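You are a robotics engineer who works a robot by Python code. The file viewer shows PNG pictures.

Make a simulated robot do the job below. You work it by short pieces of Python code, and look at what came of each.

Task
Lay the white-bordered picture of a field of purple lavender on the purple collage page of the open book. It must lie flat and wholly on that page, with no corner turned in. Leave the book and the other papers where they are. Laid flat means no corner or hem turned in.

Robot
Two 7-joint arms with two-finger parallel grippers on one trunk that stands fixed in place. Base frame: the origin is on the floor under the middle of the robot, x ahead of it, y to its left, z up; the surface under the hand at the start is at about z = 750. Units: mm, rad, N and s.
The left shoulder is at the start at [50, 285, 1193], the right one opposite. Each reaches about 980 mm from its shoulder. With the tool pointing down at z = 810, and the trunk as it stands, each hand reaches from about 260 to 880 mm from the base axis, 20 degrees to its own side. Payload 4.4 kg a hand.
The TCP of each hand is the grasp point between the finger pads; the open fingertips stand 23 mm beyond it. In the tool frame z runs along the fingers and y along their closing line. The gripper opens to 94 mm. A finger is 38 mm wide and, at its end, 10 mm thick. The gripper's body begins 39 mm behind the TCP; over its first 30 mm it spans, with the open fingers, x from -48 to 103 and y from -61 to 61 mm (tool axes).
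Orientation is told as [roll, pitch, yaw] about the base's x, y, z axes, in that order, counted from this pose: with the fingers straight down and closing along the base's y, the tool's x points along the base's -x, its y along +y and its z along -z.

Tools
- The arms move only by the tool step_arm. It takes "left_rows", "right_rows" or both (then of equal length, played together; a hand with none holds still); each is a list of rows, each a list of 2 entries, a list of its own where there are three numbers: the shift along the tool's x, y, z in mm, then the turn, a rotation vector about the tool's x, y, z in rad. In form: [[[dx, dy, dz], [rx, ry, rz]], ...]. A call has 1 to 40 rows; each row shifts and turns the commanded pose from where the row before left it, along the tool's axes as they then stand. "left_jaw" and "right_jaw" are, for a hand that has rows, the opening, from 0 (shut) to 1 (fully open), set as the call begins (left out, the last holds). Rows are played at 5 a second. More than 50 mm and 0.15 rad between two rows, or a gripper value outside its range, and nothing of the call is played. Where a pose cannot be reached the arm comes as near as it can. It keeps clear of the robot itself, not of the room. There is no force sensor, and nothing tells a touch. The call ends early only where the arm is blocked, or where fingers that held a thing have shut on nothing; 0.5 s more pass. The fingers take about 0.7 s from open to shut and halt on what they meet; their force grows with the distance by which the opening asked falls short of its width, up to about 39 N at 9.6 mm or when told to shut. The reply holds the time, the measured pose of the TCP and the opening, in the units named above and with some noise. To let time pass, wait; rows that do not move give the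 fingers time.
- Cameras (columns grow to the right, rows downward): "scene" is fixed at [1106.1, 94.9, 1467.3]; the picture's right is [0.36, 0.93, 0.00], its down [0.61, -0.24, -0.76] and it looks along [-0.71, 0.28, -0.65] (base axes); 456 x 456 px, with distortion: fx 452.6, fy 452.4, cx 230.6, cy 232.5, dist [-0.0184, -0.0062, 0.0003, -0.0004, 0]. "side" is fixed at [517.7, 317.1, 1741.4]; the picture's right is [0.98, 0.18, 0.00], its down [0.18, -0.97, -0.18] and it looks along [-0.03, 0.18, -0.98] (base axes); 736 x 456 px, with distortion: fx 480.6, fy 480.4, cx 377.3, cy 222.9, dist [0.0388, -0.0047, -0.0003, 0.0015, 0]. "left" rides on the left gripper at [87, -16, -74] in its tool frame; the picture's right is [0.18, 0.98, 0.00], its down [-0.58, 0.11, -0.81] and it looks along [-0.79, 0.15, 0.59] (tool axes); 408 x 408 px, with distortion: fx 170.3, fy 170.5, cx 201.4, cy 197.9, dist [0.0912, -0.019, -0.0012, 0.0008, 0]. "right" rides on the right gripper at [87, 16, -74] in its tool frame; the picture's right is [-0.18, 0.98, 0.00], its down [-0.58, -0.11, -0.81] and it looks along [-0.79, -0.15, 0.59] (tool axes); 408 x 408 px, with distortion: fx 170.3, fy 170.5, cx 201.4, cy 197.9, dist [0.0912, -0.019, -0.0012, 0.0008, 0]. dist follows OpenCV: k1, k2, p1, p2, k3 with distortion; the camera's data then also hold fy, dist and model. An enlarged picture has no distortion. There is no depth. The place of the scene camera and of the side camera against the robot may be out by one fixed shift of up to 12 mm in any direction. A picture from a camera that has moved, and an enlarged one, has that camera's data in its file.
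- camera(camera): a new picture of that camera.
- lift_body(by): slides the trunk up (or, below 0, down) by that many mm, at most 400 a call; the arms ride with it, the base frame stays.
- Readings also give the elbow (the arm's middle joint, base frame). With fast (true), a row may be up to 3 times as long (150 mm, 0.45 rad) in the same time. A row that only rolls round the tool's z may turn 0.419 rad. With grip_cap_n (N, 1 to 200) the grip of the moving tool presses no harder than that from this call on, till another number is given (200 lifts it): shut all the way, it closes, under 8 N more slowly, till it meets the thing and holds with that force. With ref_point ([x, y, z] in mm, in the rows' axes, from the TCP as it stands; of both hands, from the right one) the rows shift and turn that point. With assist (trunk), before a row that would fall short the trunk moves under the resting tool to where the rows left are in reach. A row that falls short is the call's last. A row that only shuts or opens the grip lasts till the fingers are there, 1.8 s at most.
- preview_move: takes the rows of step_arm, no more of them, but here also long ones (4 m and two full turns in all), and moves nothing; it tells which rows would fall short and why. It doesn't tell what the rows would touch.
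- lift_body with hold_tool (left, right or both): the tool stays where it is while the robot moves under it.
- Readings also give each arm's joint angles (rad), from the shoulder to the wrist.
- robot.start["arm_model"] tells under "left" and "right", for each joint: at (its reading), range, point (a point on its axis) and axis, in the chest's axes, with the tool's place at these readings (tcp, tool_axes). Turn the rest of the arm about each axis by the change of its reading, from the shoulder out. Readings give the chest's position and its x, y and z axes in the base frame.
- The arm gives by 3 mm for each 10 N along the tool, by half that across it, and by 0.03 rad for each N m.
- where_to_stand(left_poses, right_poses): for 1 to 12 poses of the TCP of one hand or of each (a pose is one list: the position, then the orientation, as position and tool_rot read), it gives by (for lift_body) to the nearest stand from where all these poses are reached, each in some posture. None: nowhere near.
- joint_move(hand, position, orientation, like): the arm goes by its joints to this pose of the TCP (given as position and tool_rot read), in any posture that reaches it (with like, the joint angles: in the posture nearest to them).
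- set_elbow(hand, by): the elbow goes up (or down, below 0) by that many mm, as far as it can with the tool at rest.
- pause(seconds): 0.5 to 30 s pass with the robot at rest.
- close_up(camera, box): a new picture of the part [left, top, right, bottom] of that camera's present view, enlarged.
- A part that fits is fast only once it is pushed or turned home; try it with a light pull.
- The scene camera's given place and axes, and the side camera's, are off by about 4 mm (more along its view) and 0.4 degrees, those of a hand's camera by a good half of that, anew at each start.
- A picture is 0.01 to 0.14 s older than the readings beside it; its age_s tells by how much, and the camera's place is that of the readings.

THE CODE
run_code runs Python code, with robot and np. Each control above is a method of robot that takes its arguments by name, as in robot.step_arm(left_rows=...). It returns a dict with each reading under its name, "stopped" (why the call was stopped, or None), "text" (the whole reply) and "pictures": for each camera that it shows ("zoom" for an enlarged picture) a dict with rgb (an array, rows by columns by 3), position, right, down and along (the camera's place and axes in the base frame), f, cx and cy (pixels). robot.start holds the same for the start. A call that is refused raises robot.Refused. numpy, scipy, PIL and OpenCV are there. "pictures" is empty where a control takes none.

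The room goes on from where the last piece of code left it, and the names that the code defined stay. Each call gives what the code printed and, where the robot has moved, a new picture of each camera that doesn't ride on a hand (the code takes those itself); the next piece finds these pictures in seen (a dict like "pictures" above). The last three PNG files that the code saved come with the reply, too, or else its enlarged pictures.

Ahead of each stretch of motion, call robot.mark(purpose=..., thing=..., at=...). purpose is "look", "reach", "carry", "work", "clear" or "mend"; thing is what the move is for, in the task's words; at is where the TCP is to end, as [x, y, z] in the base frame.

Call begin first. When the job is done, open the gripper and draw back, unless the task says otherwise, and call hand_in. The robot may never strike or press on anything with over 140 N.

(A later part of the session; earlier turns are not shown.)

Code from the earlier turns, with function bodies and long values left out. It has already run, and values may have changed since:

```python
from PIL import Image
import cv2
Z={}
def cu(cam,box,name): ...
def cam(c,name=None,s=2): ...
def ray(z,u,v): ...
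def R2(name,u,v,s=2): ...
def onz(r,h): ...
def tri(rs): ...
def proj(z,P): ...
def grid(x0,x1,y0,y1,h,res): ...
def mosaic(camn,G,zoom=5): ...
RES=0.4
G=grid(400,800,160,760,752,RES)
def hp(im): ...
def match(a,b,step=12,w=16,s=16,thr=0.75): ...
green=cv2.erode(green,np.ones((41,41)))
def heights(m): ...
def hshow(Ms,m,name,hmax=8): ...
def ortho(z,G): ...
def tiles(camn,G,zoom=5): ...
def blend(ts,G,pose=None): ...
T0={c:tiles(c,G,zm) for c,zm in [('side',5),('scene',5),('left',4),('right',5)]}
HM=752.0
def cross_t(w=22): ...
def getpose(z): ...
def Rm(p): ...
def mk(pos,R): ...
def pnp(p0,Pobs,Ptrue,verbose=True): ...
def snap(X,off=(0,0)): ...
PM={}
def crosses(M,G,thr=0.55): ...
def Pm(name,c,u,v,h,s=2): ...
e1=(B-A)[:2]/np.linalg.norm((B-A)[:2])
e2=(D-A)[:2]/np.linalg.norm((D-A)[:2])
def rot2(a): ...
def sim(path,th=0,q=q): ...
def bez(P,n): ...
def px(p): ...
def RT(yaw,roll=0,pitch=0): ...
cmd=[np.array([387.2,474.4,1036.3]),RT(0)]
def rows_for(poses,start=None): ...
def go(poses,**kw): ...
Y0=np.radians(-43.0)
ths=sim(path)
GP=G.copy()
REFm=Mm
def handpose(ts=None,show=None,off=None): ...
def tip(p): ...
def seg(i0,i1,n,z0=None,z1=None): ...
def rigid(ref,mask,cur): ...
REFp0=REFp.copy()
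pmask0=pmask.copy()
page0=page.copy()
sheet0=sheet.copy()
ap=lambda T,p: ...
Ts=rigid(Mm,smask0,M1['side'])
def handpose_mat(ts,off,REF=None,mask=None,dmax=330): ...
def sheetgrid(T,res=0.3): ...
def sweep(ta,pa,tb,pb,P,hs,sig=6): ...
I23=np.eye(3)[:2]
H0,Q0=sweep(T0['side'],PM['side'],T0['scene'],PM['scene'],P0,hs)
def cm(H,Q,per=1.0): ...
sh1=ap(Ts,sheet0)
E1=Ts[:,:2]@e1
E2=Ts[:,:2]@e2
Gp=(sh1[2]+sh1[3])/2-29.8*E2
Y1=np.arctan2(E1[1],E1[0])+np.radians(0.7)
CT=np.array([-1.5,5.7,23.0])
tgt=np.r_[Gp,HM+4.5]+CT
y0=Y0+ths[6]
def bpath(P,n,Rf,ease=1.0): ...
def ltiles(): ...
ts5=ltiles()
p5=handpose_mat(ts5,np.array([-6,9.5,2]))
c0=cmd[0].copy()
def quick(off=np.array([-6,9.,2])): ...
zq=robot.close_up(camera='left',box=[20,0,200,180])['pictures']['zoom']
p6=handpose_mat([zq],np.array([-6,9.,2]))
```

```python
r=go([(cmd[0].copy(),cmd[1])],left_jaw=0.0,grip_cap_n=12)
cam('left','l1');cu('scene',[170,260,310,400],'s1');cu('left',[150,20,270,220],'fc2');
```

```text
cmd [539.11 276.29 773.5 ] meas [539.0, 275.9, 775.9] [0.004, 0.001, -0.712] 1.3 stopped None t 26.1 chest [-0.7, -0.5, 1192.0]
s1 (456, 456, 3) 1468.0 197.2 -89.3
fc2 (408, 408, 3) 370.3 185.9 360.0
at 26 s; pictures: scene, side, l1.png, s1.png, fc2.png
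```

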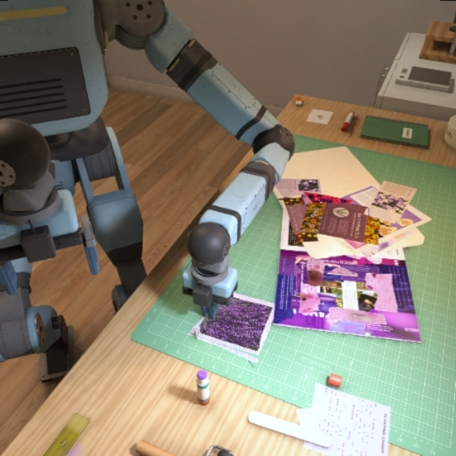

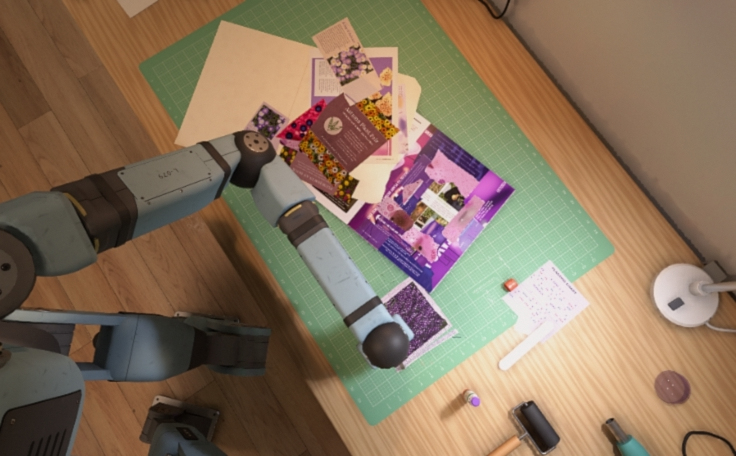

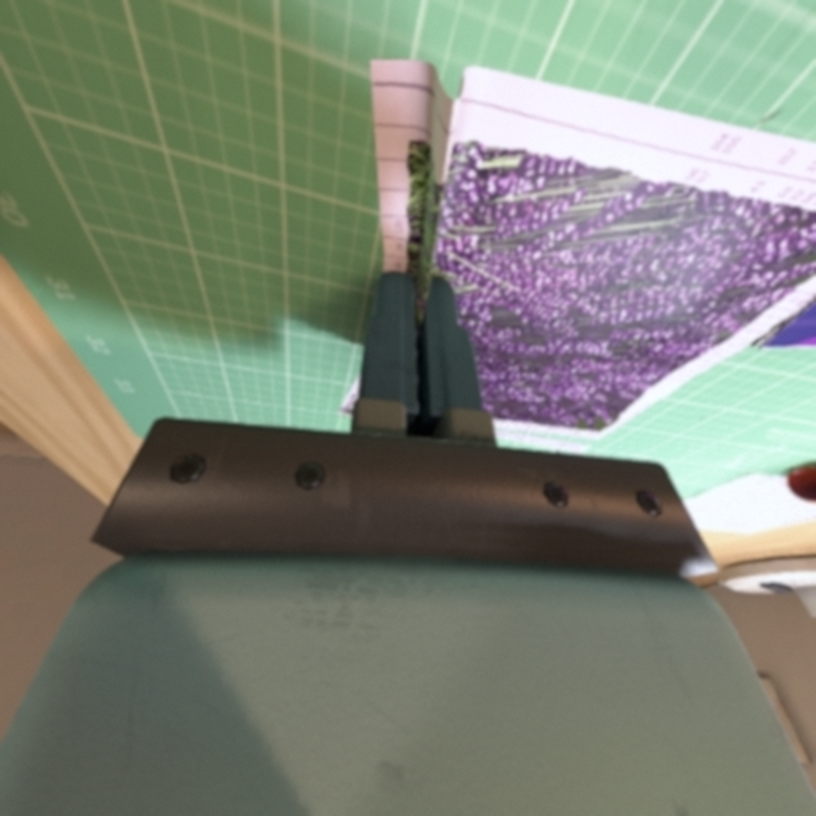

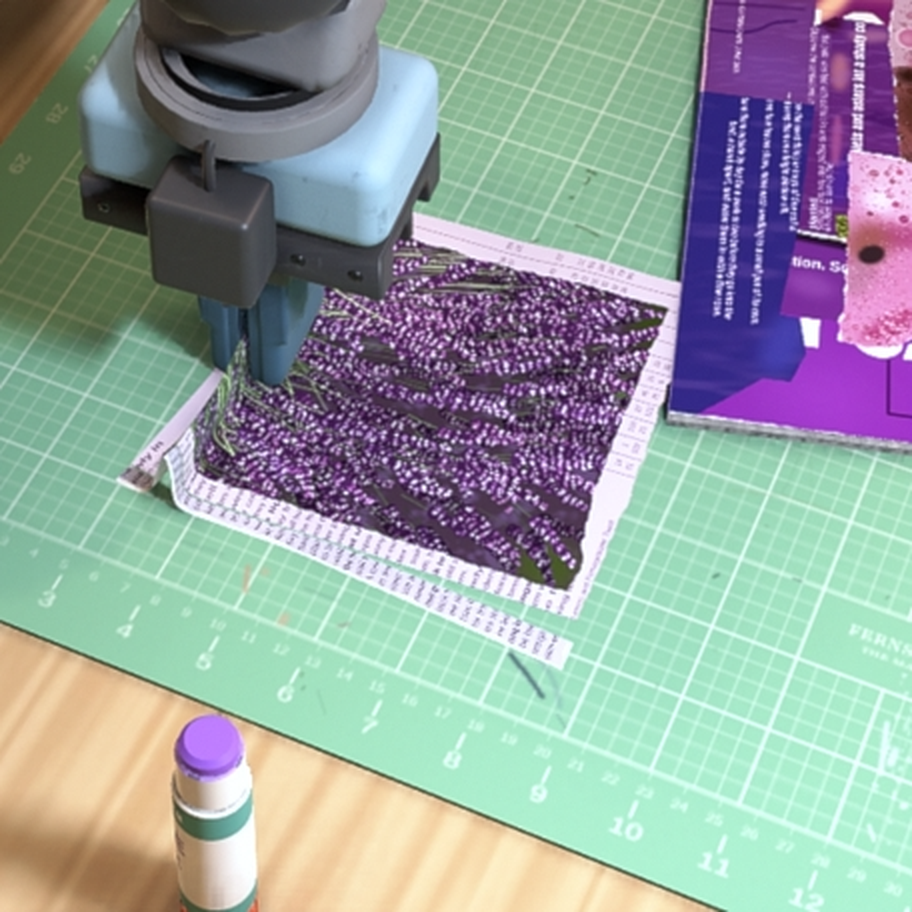

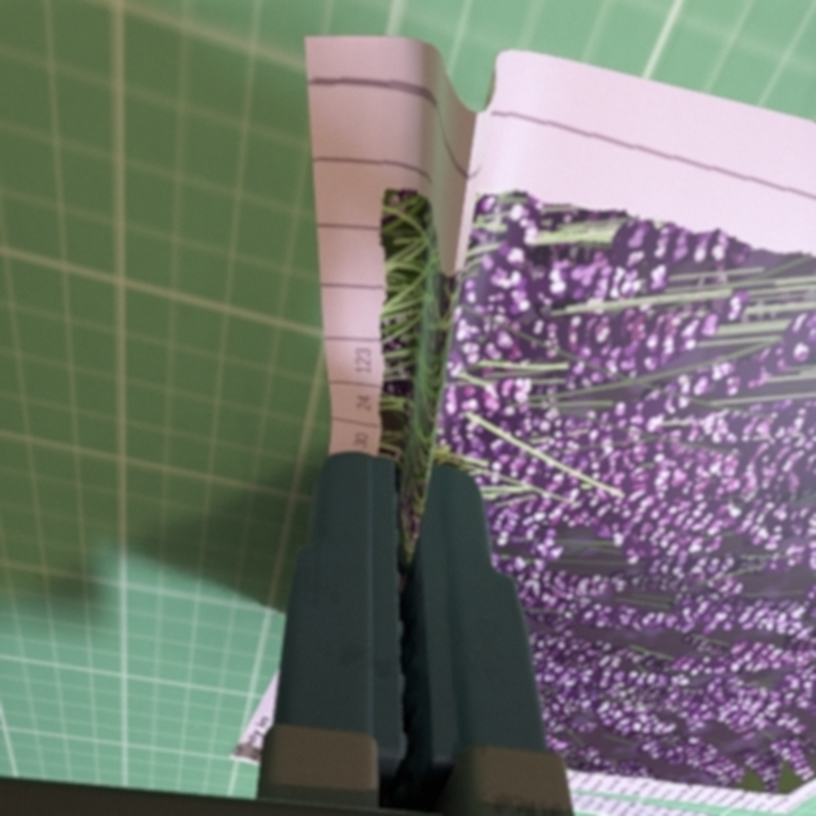

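```python
c0=cmd[0].copy();E23=np.r_[E2,0];up=np.array([0,0,1.])
robot.mark(purpose='carry',thing='white-bordered lavender picture',at=[565,520,790])
r=go(bpath([c0,c0+up*14+E23*3,c0+E23*16+up*20,c0+E23*14+up*68],8,lambda t:RT(Y1)))
cam('left','l1');cu('scene',[150,240,300,390],'s1');cu('right',[310,0,408,98],'s2');
```

```text
cmd [529.91 265.73 841.5 ] meas [529.9, 266.0, 842.2] [0.004, 0.0, -0.71] 1.9 stopped None t 28.0 chest [-0.3, -0.2, 1192.0]
s1 (456, 456, 3) 1371.9 244.8 -23.0
s2 (408, 408, 3) 776.7 -450.9 821.5
at 30 s; pictures: scene, side, l1.png, s1.png, s2.png
```

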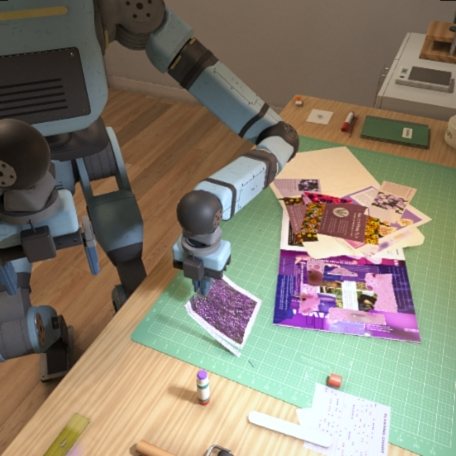

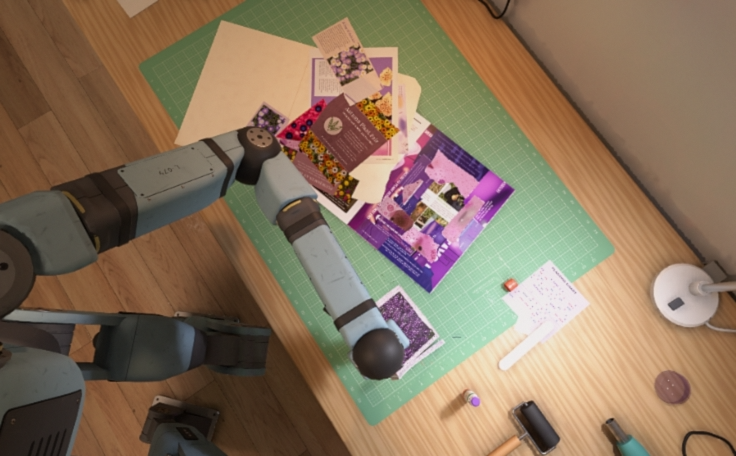

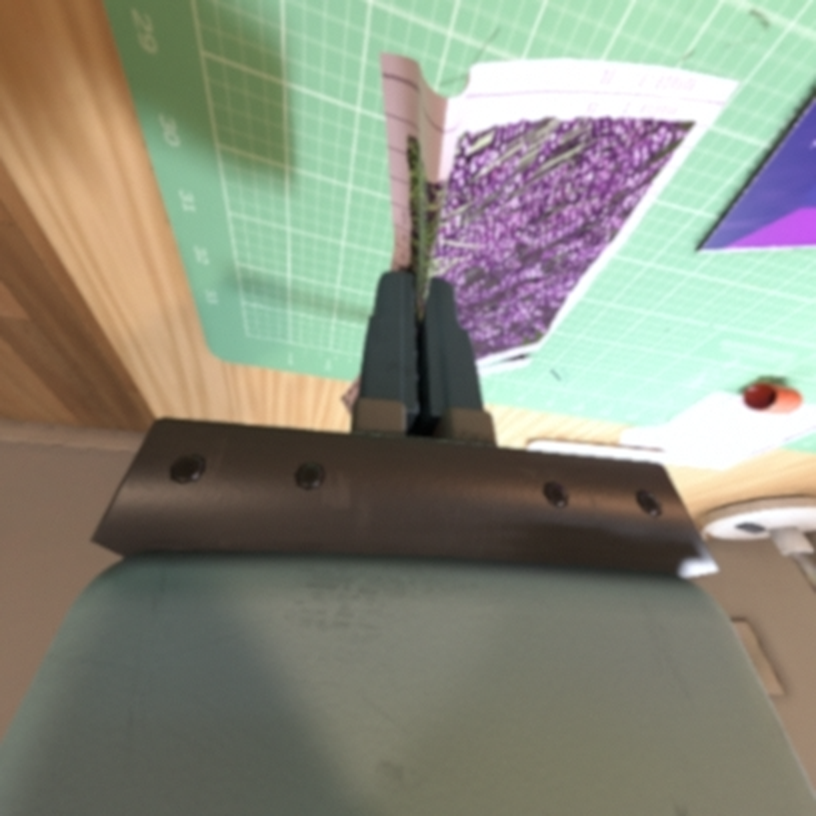

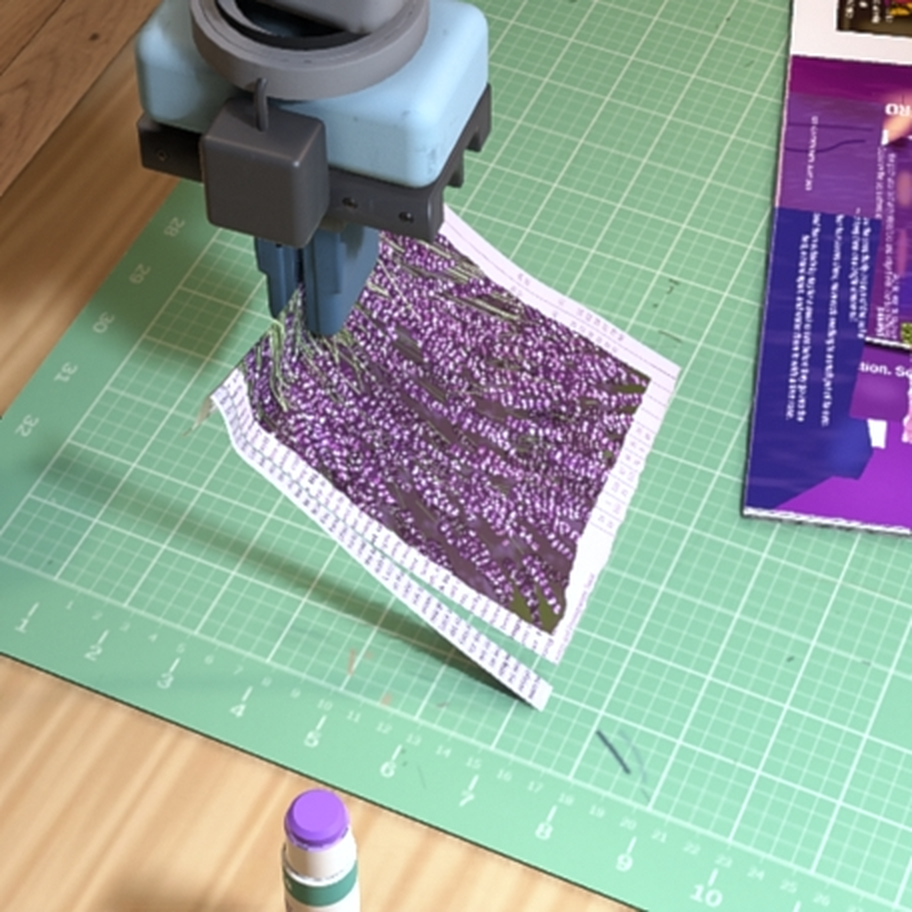

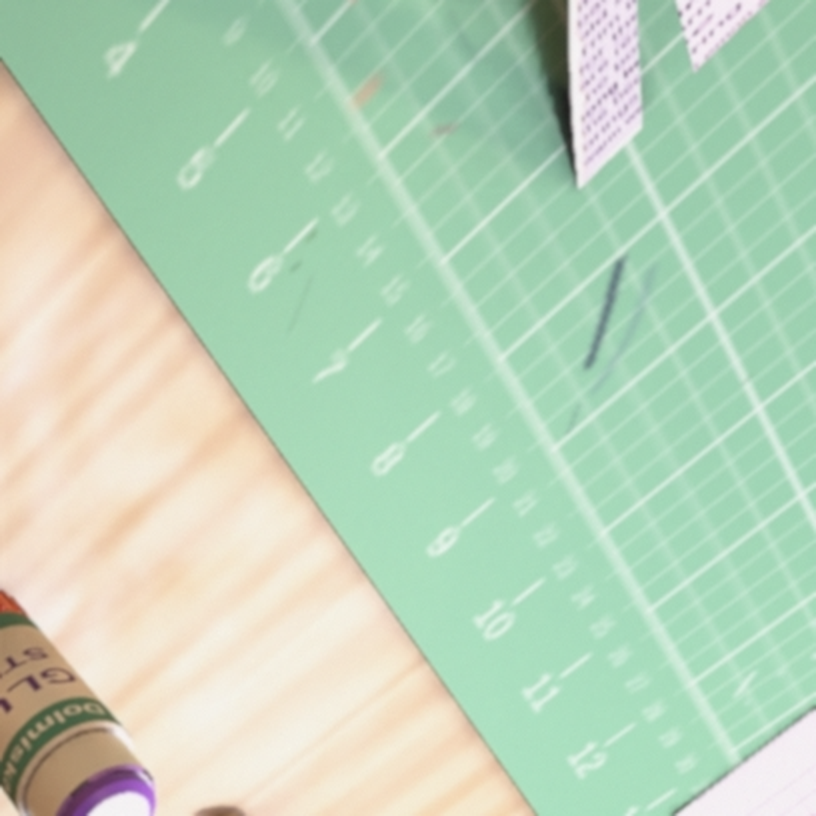

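```python
zb=robot.close_up(camera='scene',box=[280,240,420,350])['pictures']['zoom']
Tb=rigid(REFp0,pmask0,blend([zb],GP,PM['scene']));pg=ap(Tb,page0);print(pg-page0)
pc=pg.mean(0);U=(pg[2]+pg[3]-pg[0]-pg[1]);U/=np.linalg.norm(U);V=np.array([U[1],-U[0]]);Y2=np.arctan2(V[1],V[0])+np.radians(0.5);print(pc,np.degrees(Y2))
def tcp_for(tipm,R): return np.array(tipm,float)+[-1.5,5.7,0.6]-23*R[:,2]
rel=pc-38*U+1*V
TILT=np.radians(22)
Rh=RT(Y2,TILT);hv=tcp_for(np.r_[rel+45*U,HM+4+128],Rh);c0=cmd[0].copy()
poses=bpath([c0,c0+[0,0,105],[560,400,925],hv],16,lambda t:RT(Y1+(Y2-Y1)*t,TILT*np.sin(min(1,t*1.5)*np.pi/2)))
print(hv,[round(np.linalg.norm(x[0])) for x in rows_for(poses)],max(np.linalg.norm(x[1]) for x in rows_for(poses)))
robot.mark(purpose='carry',thing='white-bordered lavender picture',at=tcp_for(np.r_[rel,HM+12],RT(Y2)).tolist())
r=go(poses)
cam('left','l1');cu('scene',[250,180,430,360],'s1');
```

```text
inl 406 scale 1.0006 rot 0.84
[[ 0.5   5.38]
 [ 2.25  8.14]
 [-1.26 10.37]
 [-3.1   7.52]]
[587.8  553.05] -28.46246706134477
[586.46 556.82 905.93] [3, 9, 13, 16, 18, 20, 24, 29, 32, 35, 35, 33, 29, 23, 15, 5] 0.06358926354069629
cmd [586.46 556.82 905.93] meas [585.9, 557.3, 905.9] [0.382, 0.003, -0.497] 1.9 stopped None t 36.4 chest [-0.2, -0.5, 1193.8]
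s1 (456, 456, 3) 1139.1 -48.9 132.9
at 38 s; pictures: scene, side, l1.png, s1.png
```

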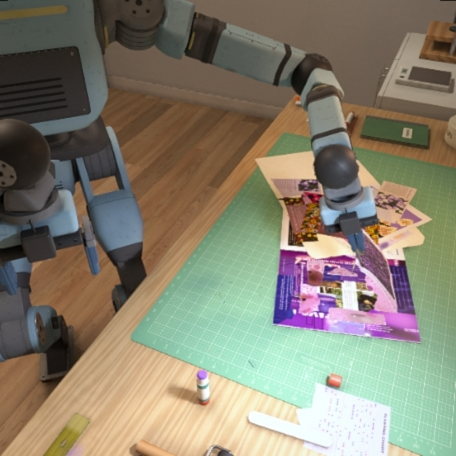

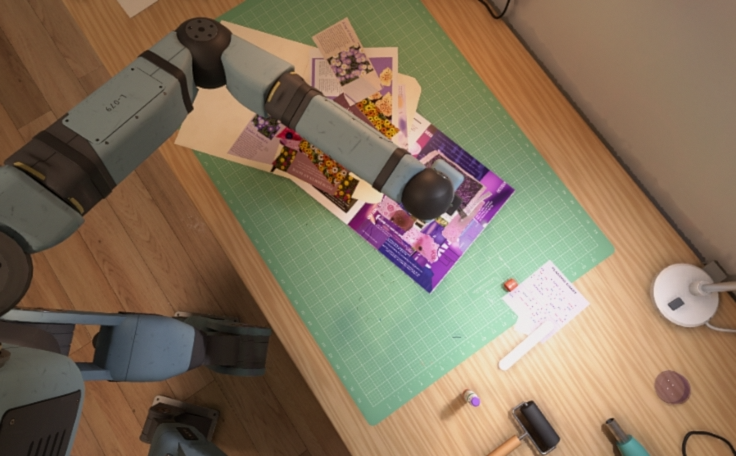

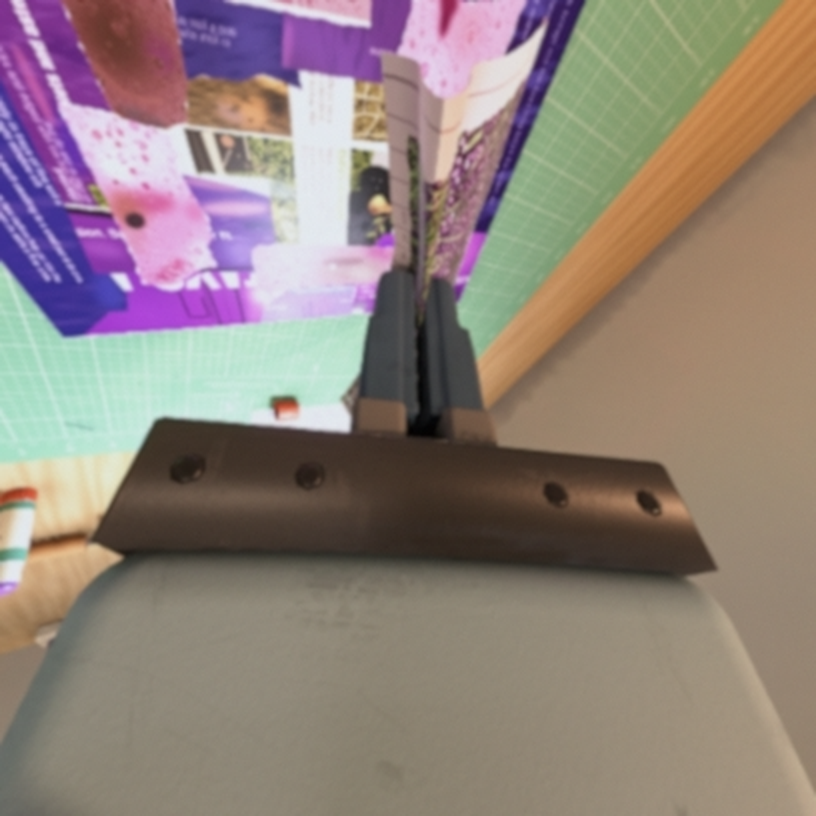

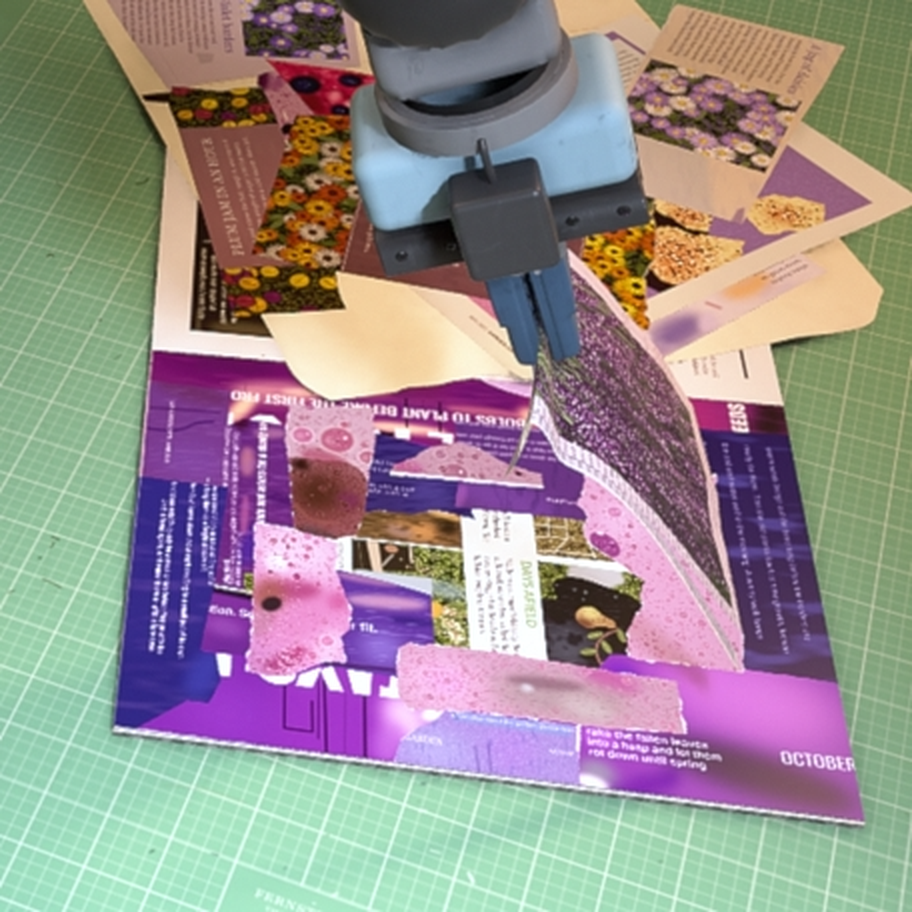

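```python
def uvh(P): return np.array([(P[:2]-pc)@U,(P[:2]-pc)@V,P[2]-HM])
def onv(rr,v):
    o,d=rr;t=(v-(o[:2]-pc)@V)/(d[:2]@V);return o+t*d
sc={**Z['s1'],**PM['scene']};lc=dict(Z['l1']);lc['position']=lc['position']-np.array([-6.3,8.3,2])
print('A',uvh(tri([ray(sc,704/2,450/2),ray(lc,546/2,24/2)])[0]),uvh(onv(ray(lc,546/2,24/2),-64)))
print('B',uvh(onv(ray(sc,738/2,620/2),65)),'strip',uvh(onv(ray(sc,742/2,670/2),78)))
print('C',uvh(onv(ray(sc,510/2,474/2),71)),'D',uvh(onv(ray(lc,382/2,53/2),-64)),'tip',uvh(onv(ray(sc,548/2,364/2),19)))
```

```text
A [101.05 -59.28  25.75] [ 78.11 -64.    60.44]
B [89.06 65.   51.95] strip [91.96 78.   38.45]
C [ -9.39  71.   123.  ] D [-10.97 -64.   128.41] tip [  6.37  19.   132.21]
at 38 s; pictures: none, as the robot has not moved
```

```python
def W(u,v,h): return np.r_[pc+u*U+v*V,HM+h]
pp=bpath([W(7,1,132),W(6,1,85),W(-37,0,70),W(-37,0,17)],14,lambda t:RT(Y2,TILT*(1-np.clip((t-0.2)/0.8,0,1))))
r=go([(tcp_for(p,R),R) for p,R in pp])
cam('left','l1');cu('scene',[270,205,420,355],'s1');
```

```text
cmd [568.38 526.38 792.6 ] meas [566.5, 526.5, 792.3] [0.002, -0.001, -0.498] 1.9 stopped None t 43.1 chest [-0.2, -0.5, 1193.8]
s1 (456, 456, 3) 1366.6 -119.2 83.7
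at 44 s; pictures: scene, side, l1.png, s1.png
```

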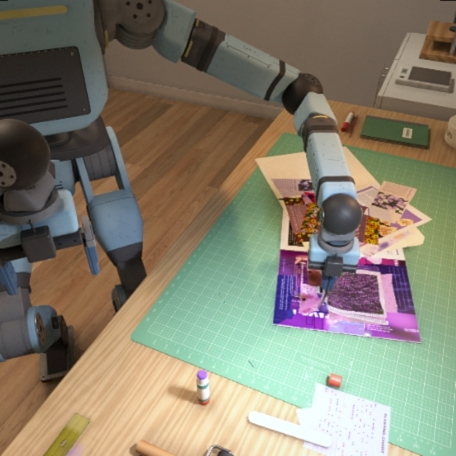

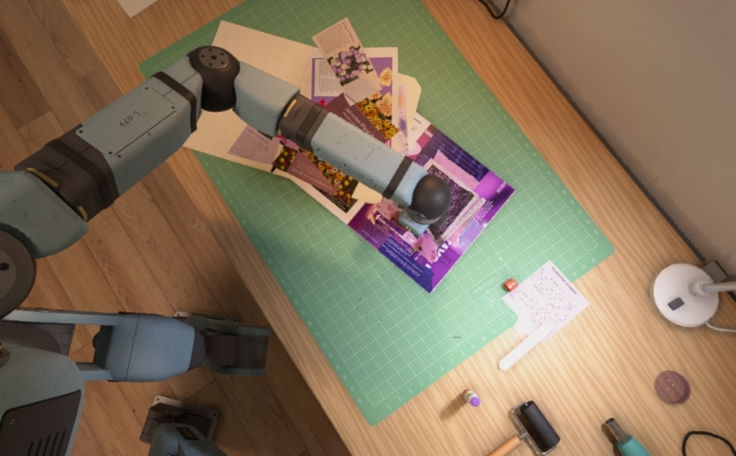

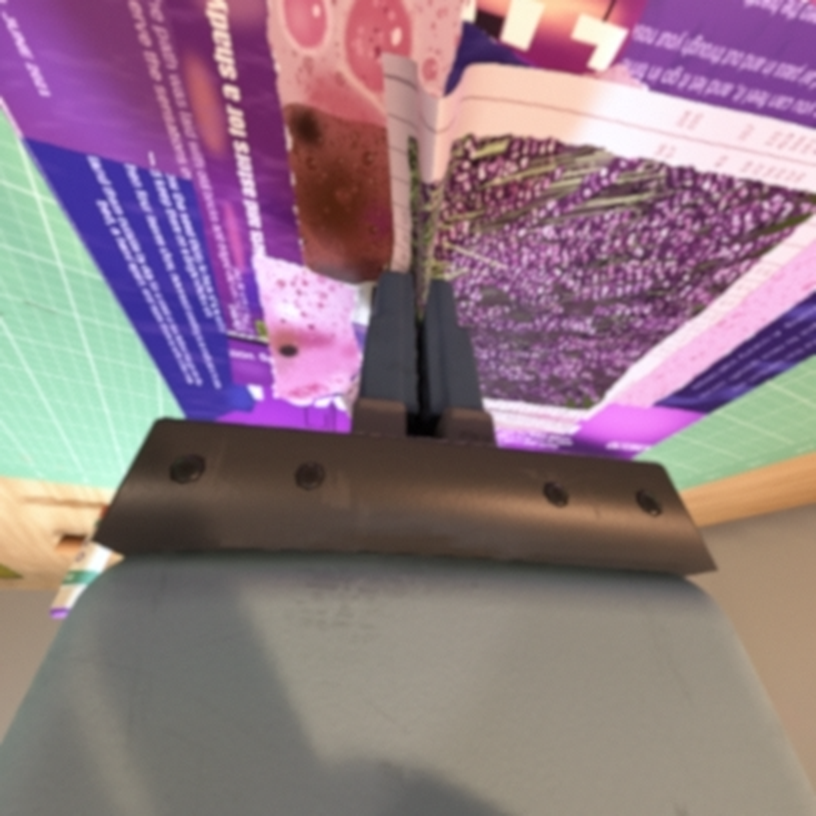

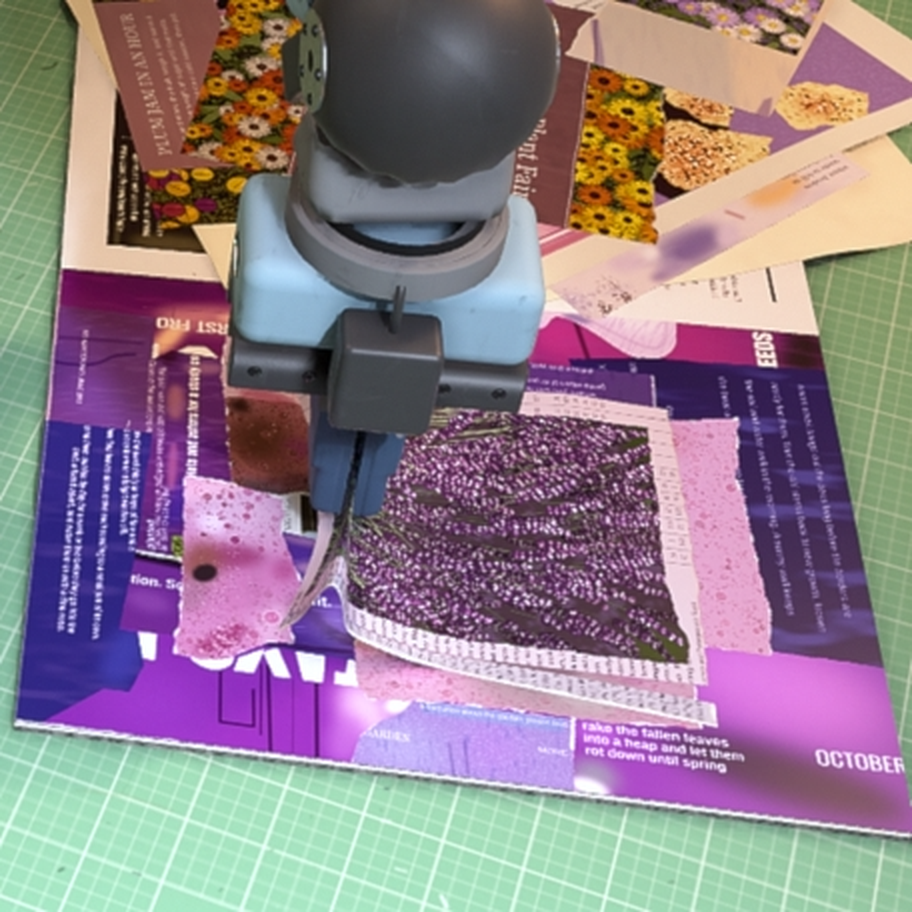

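```python
robot.mark(purpose='clear',thing='white-bordered lavender picture',at=cmd[0].tolist())
r=go([(cmd[0].copy(),cmd[1])],left_jaw=70/94)
cam('left','l1');cu('scene',[270,205,420,355],'s1');
```

```text
cmd [568.38 526.38 792.6 ] meas [566.7, 526.4, 792.6] [0.002, -0.001, -0.498] 69.6 stopped None t 45.8 chest [-0.3, -0.5, 1193.8]
s1 (456, 456, 3) 1366.6 -119.2 83.7
at 47 s; pictures: scene, side, l1.png, s1.png
```

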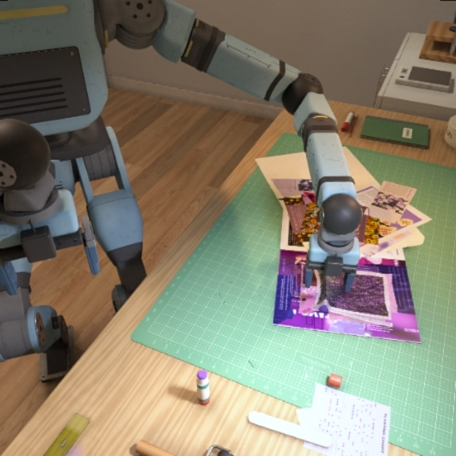

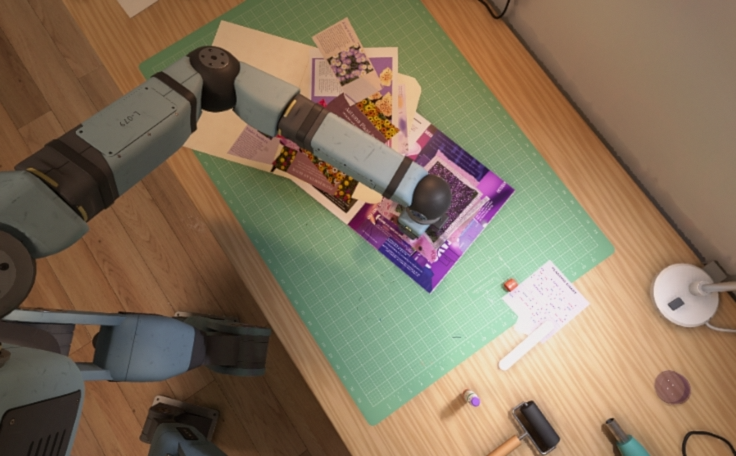

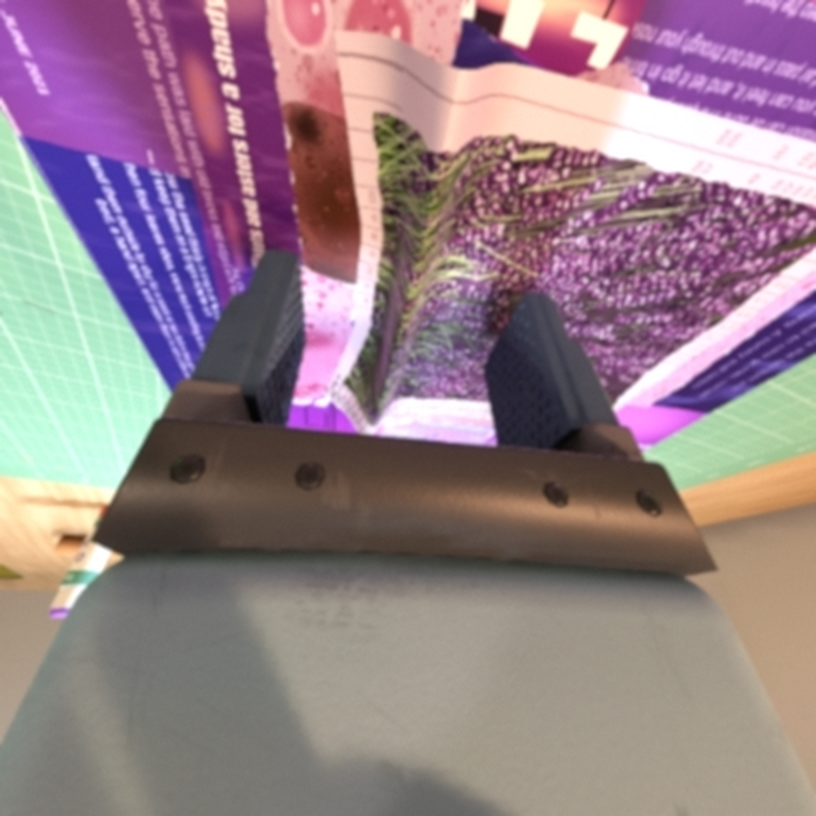

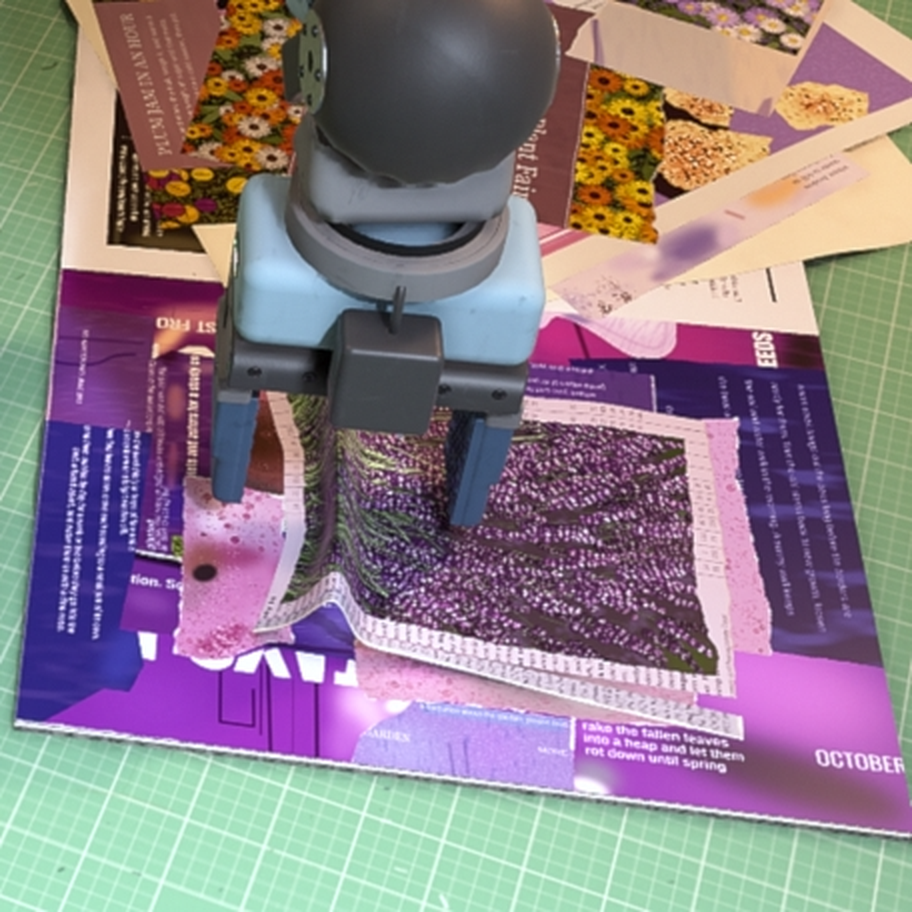

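```python
def pagepose(ts,off=np.array([-6.3,8.3,2]),hp_=3.65):
    # hand camera pose from the page's print (book pose Tb) 
    GG=np.dstack([ap(Tb,GP[...,:2]),GP[...,2]])
    pn=getpose(ts[0]);p=dict(pn);p['position']=p['position']-off
    for it,s in enumerate([14,6,4]):
        M=blend(ts,GG,p);mm=match(hp(M),hp(REFp0),step=12,w=16,s=s,thr=0.75)
        I,J=mm[:,1].astype(int),mm[:,0].astype(int)
        a=GG[I,J];b=np.c_[ap(Tb,GP[I,J,:2]+np.c_[(mm[:,2]-mm[:,0])*RES,-(mm[:,3]-mm[:,1])*RES]),a[:,2]]
        k=pmask0[mm[:,3].astype(int),mm[:,2].astype(int)]>0;a=a[k];b=b[k]
        if it==0: p['position']=p['position']+np.median(b-a,0);continue
        M=blend(ts,G,p);m2=match(hp(M),hp(REFm),step=12,w=16,s=s,thr=0.75);n2=0
        if len(m2):
            a2=G[m2[:,1].astype(int),m2[:,0].astype(int)];b2=a2+np.c_[(m2[:,2]-m2[:,0])*RES,-(m2[:,3]-m2[:,1])*RES,0*m2[:,0]]
            k=(green[m2[:,3].astype(int),m2[:,2].astype(int)]>0)&(np.linalg.norm(a2-p['position'],axis=1)<300);n2=k.sum()
            a=np.vstack([a,a2[k]]);b=np.vstack([b,b2[k]])
        p=pnp(p,a,b,it==2)
    print('  mat pts',n2,'nominal-mat',pn['position']-p['position'],'tip uvh',uvh(tip(p)),'cmd-tip',cmd[0]-tip(p))
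    return p
def stiles(): return [robot.close_up(camera='scene',box=[u,v,u+80,v+80])['pictures']['zoom'] for u in (275,340) for v in (255,)]
def dtiles(): return [robot.close_up(camera='side',box=[372,v,372+136,v+84])['pictures']['zoom'] for v in (130,200)]
# flat reference texture of the picture, in its own coordinates
SR=0.3
P0,Aq,Bq=sheetgrid(I23,SR)
Hs0=np.where(Q0>0.8,H0,np.nan);Hs0=cv2.inpaint(np.nan_to_num(Hs0).astype(np.float32),np.isnan(Hs0).astype(np.uint8),5,cv2.INPAINT_NS)
SREF=blend(T0['side'],np.dstack([P0,HM+np.clip(Hs0,0,5)]),PM['side'])
tl=ltiles();tsn=stiles();tsd=dtiles();pl=pagepose(tl)
def uvgrid(res=0.3):
    u,v=np.meshgrid(np.arange(-110,120,res),np.arange(-90,100,res));return pc+u[...,None]*U+v[...,None]*V,u,v
Puv,Ug,Vg=uvgrid()
def ridge(tl,pl,tsn,hmax=30,name='r.png',dh=0.4):
    Hh,Qq=sweep(tl,pl,tsn,PM['scene'],Puv,np.arange(2.5,hmax,dh),sig=6)
    Hh=Hh-3.65
    im=cv2.applyColorMap(np.uint8(np.clip(Hh/(hmax-4),0,1)*255),cv2.COLORMAP_JET)[...,::-1].copy();im[Qq<0.72]=0
    base=blend(tsn,np.dstack([Puv,np.full(Ug.shape,HM+4.5)]),PM['scene'])
    im=cv2.resize((0.55*im+0.35*base).astype(np.uint8),None,fx=2,fy=2)
    for i in range(0,Hh.shape[0],22):
        for j in range(0,Hh.shape[1],22):
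            if Qq[i,j]>0.75: cv2.putText(im,'%.1f'%Hh[i,j],(2*j-14,2*i+4),0,0.45,(255,255,255),1)
    for u in range(-100,120,20): cv2.putText(im,str(u),(int((u+110)/0.15)-12,20),0,0.6,(255,255,0),2)
    for v in range(-80,100,20): cv2.putText(im,str(v),(0,int((v+90)/0.15)+6),0,0.6,(255,255,0),2)
    Image.fromarray(im).save(name);return Hh,Qq
Hh,Qq=ridge(tl,pl,tsn)
cu('scene',[290,255,366,331],'s1');cu('left',[130,0,290,220],'fc2');
```

```text
n 344 med res 0.023 dpos [0.02 0.01 0.02] drot deg [ 0.    0.01 -0.  ]
  mat pts 16 nominal-mat [-6.4   7.75  1.12] tip uvh [-37.45  -1.42  17.34] cmd-tip [-0.04  5.41 23.26]
s1 (456, 456, 3) 2702.0 -354.7 -134.4
fc2 (408, 408, 3) 339.9 187.7 363.9
at 56 s; pictures: r.png, s1.png, fc2.png
```

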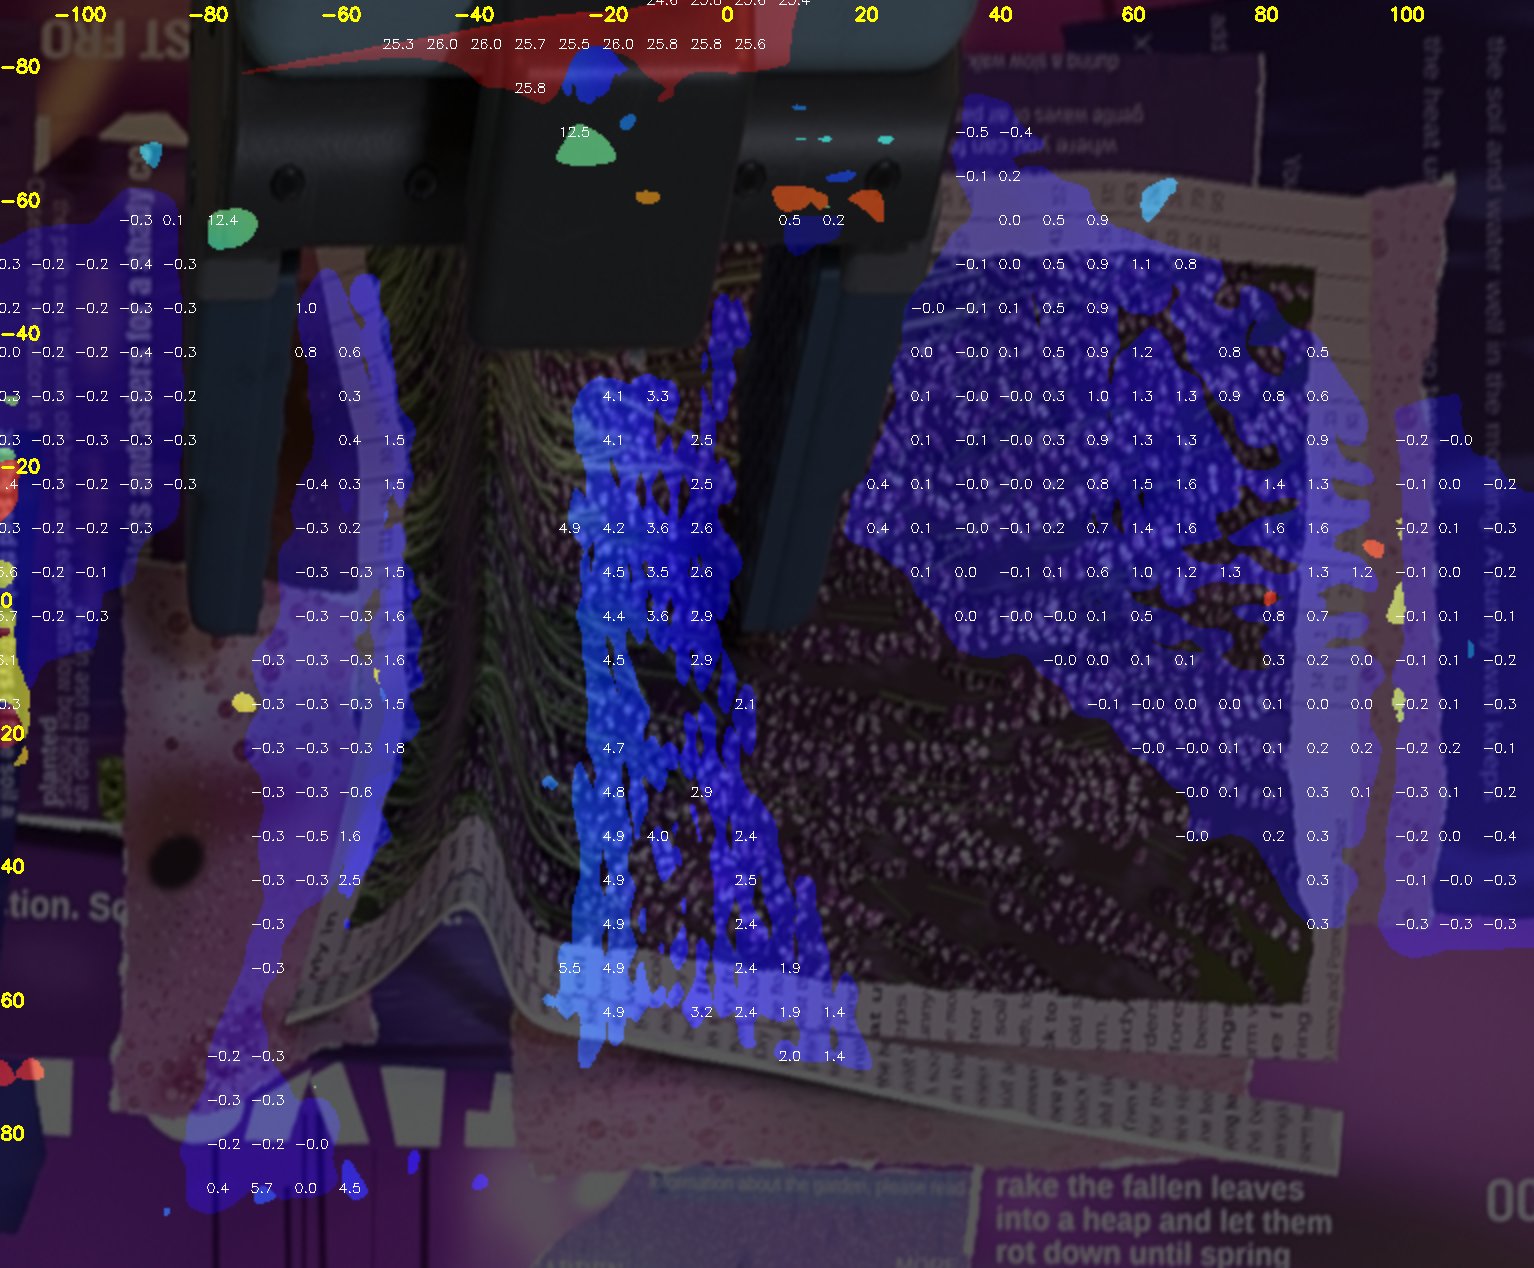

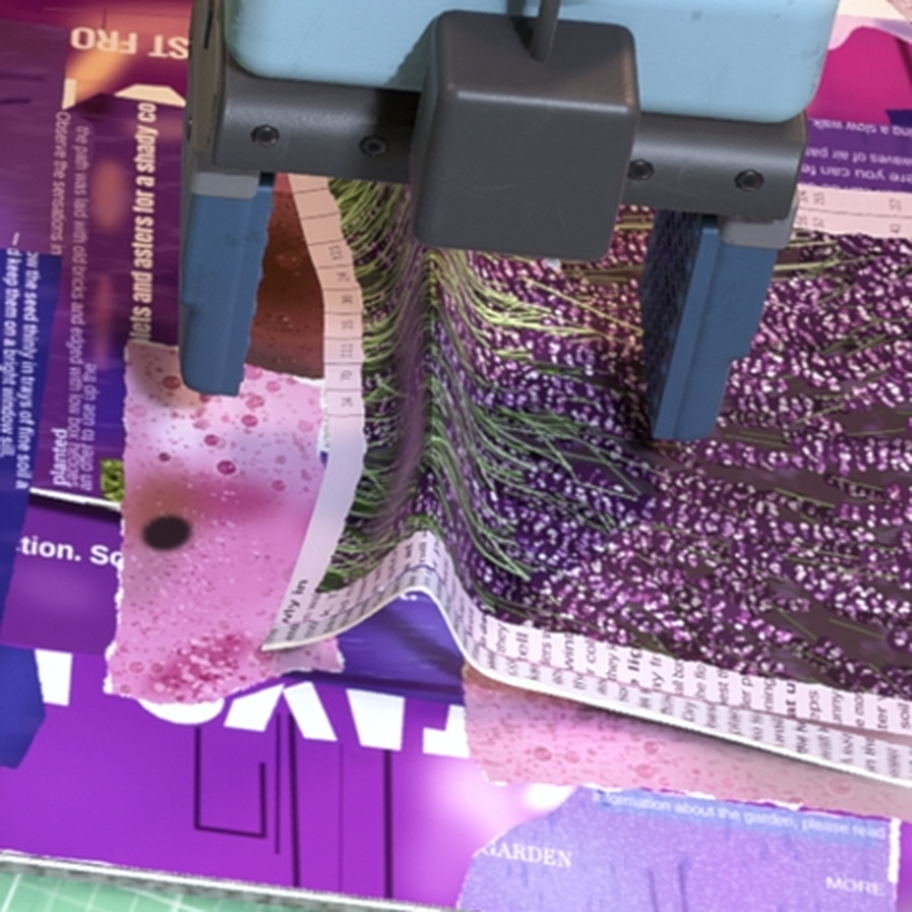

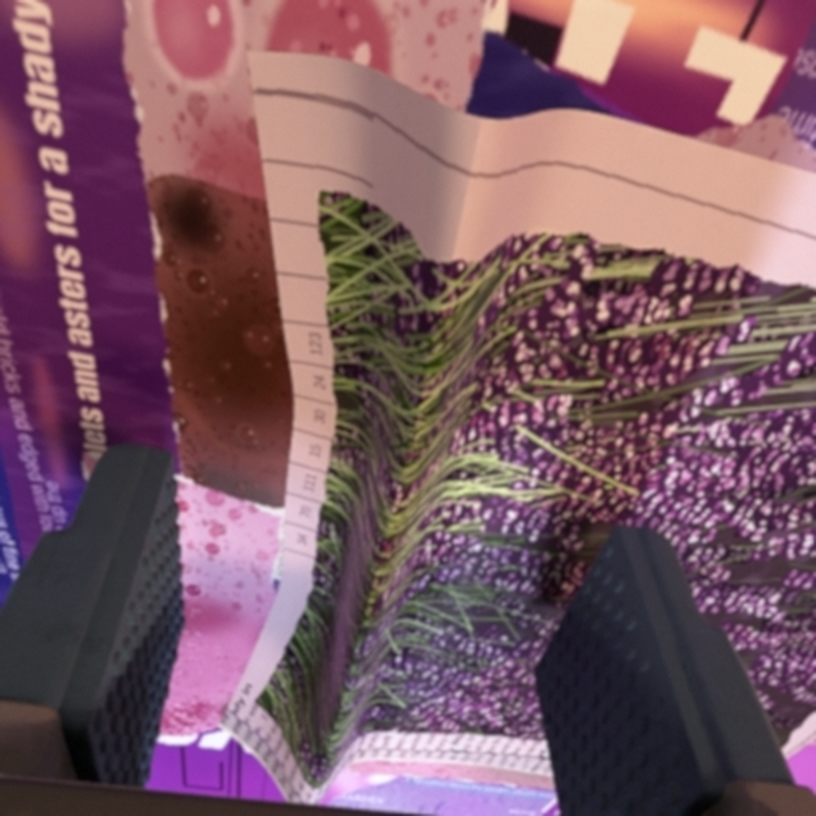

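```python
Y3=Y2+np.pi/2-np.radians(2.5)
def tcp_for(tipm,R): return np.array(tipm,float)+[-1.0,5.5,0.3]-23*R[:,2]
sm=lambda t:3*t**2-2*t**3
n=13;tt=np.arange(1,n+1)/n;ang=0.55*sm(tt)+0.45*tt
hz=np.interp(tt,[0,.15,.3,.45,.8,1],[17,25,35,39,39,35])
poses=[(tcp_for(W(-37-5*a,-2*a,h),RT(Y2+(Y3-Y2)*a)),RT(Y2+(Y3-Y2)*a)) for a,h in zip(ang,hz)]
poses+=[(tcp_for(W(-42,-2,h),RT(Y3)),RT(Y3)) for h in (31,27,23.5,20.5,18,17)]
print(max(np.linalg.norm(x[1]) for x in rows_for(poses)),robot.preview_move(left_rows=rows_for(poses))['text'])
robot.mark(purpose='work',thing='white-bordered lavender picture',at=tcp_for(W(-42,-2,6.5),RT(Y3)).tolist())
r=go(poses,left_jaw=76/94)
cam('left','l1');cu('scene',[285,245,395,355],'s1');
```

```text
0.1495883013884989 every row is in reach
cmd [564.71 522.77 792.3 ] meas [564.0, 522.3, 793.0] [0.002, 0.002, 1.029] 75.8 stopped None t 62.9 chest [-0.3, -0.5, 1193.5]
s1 (456, 456, 3) 1864.7 -224.3 -51.3
at 64 s; pictures: scene, side, l1.png, s1.png
```

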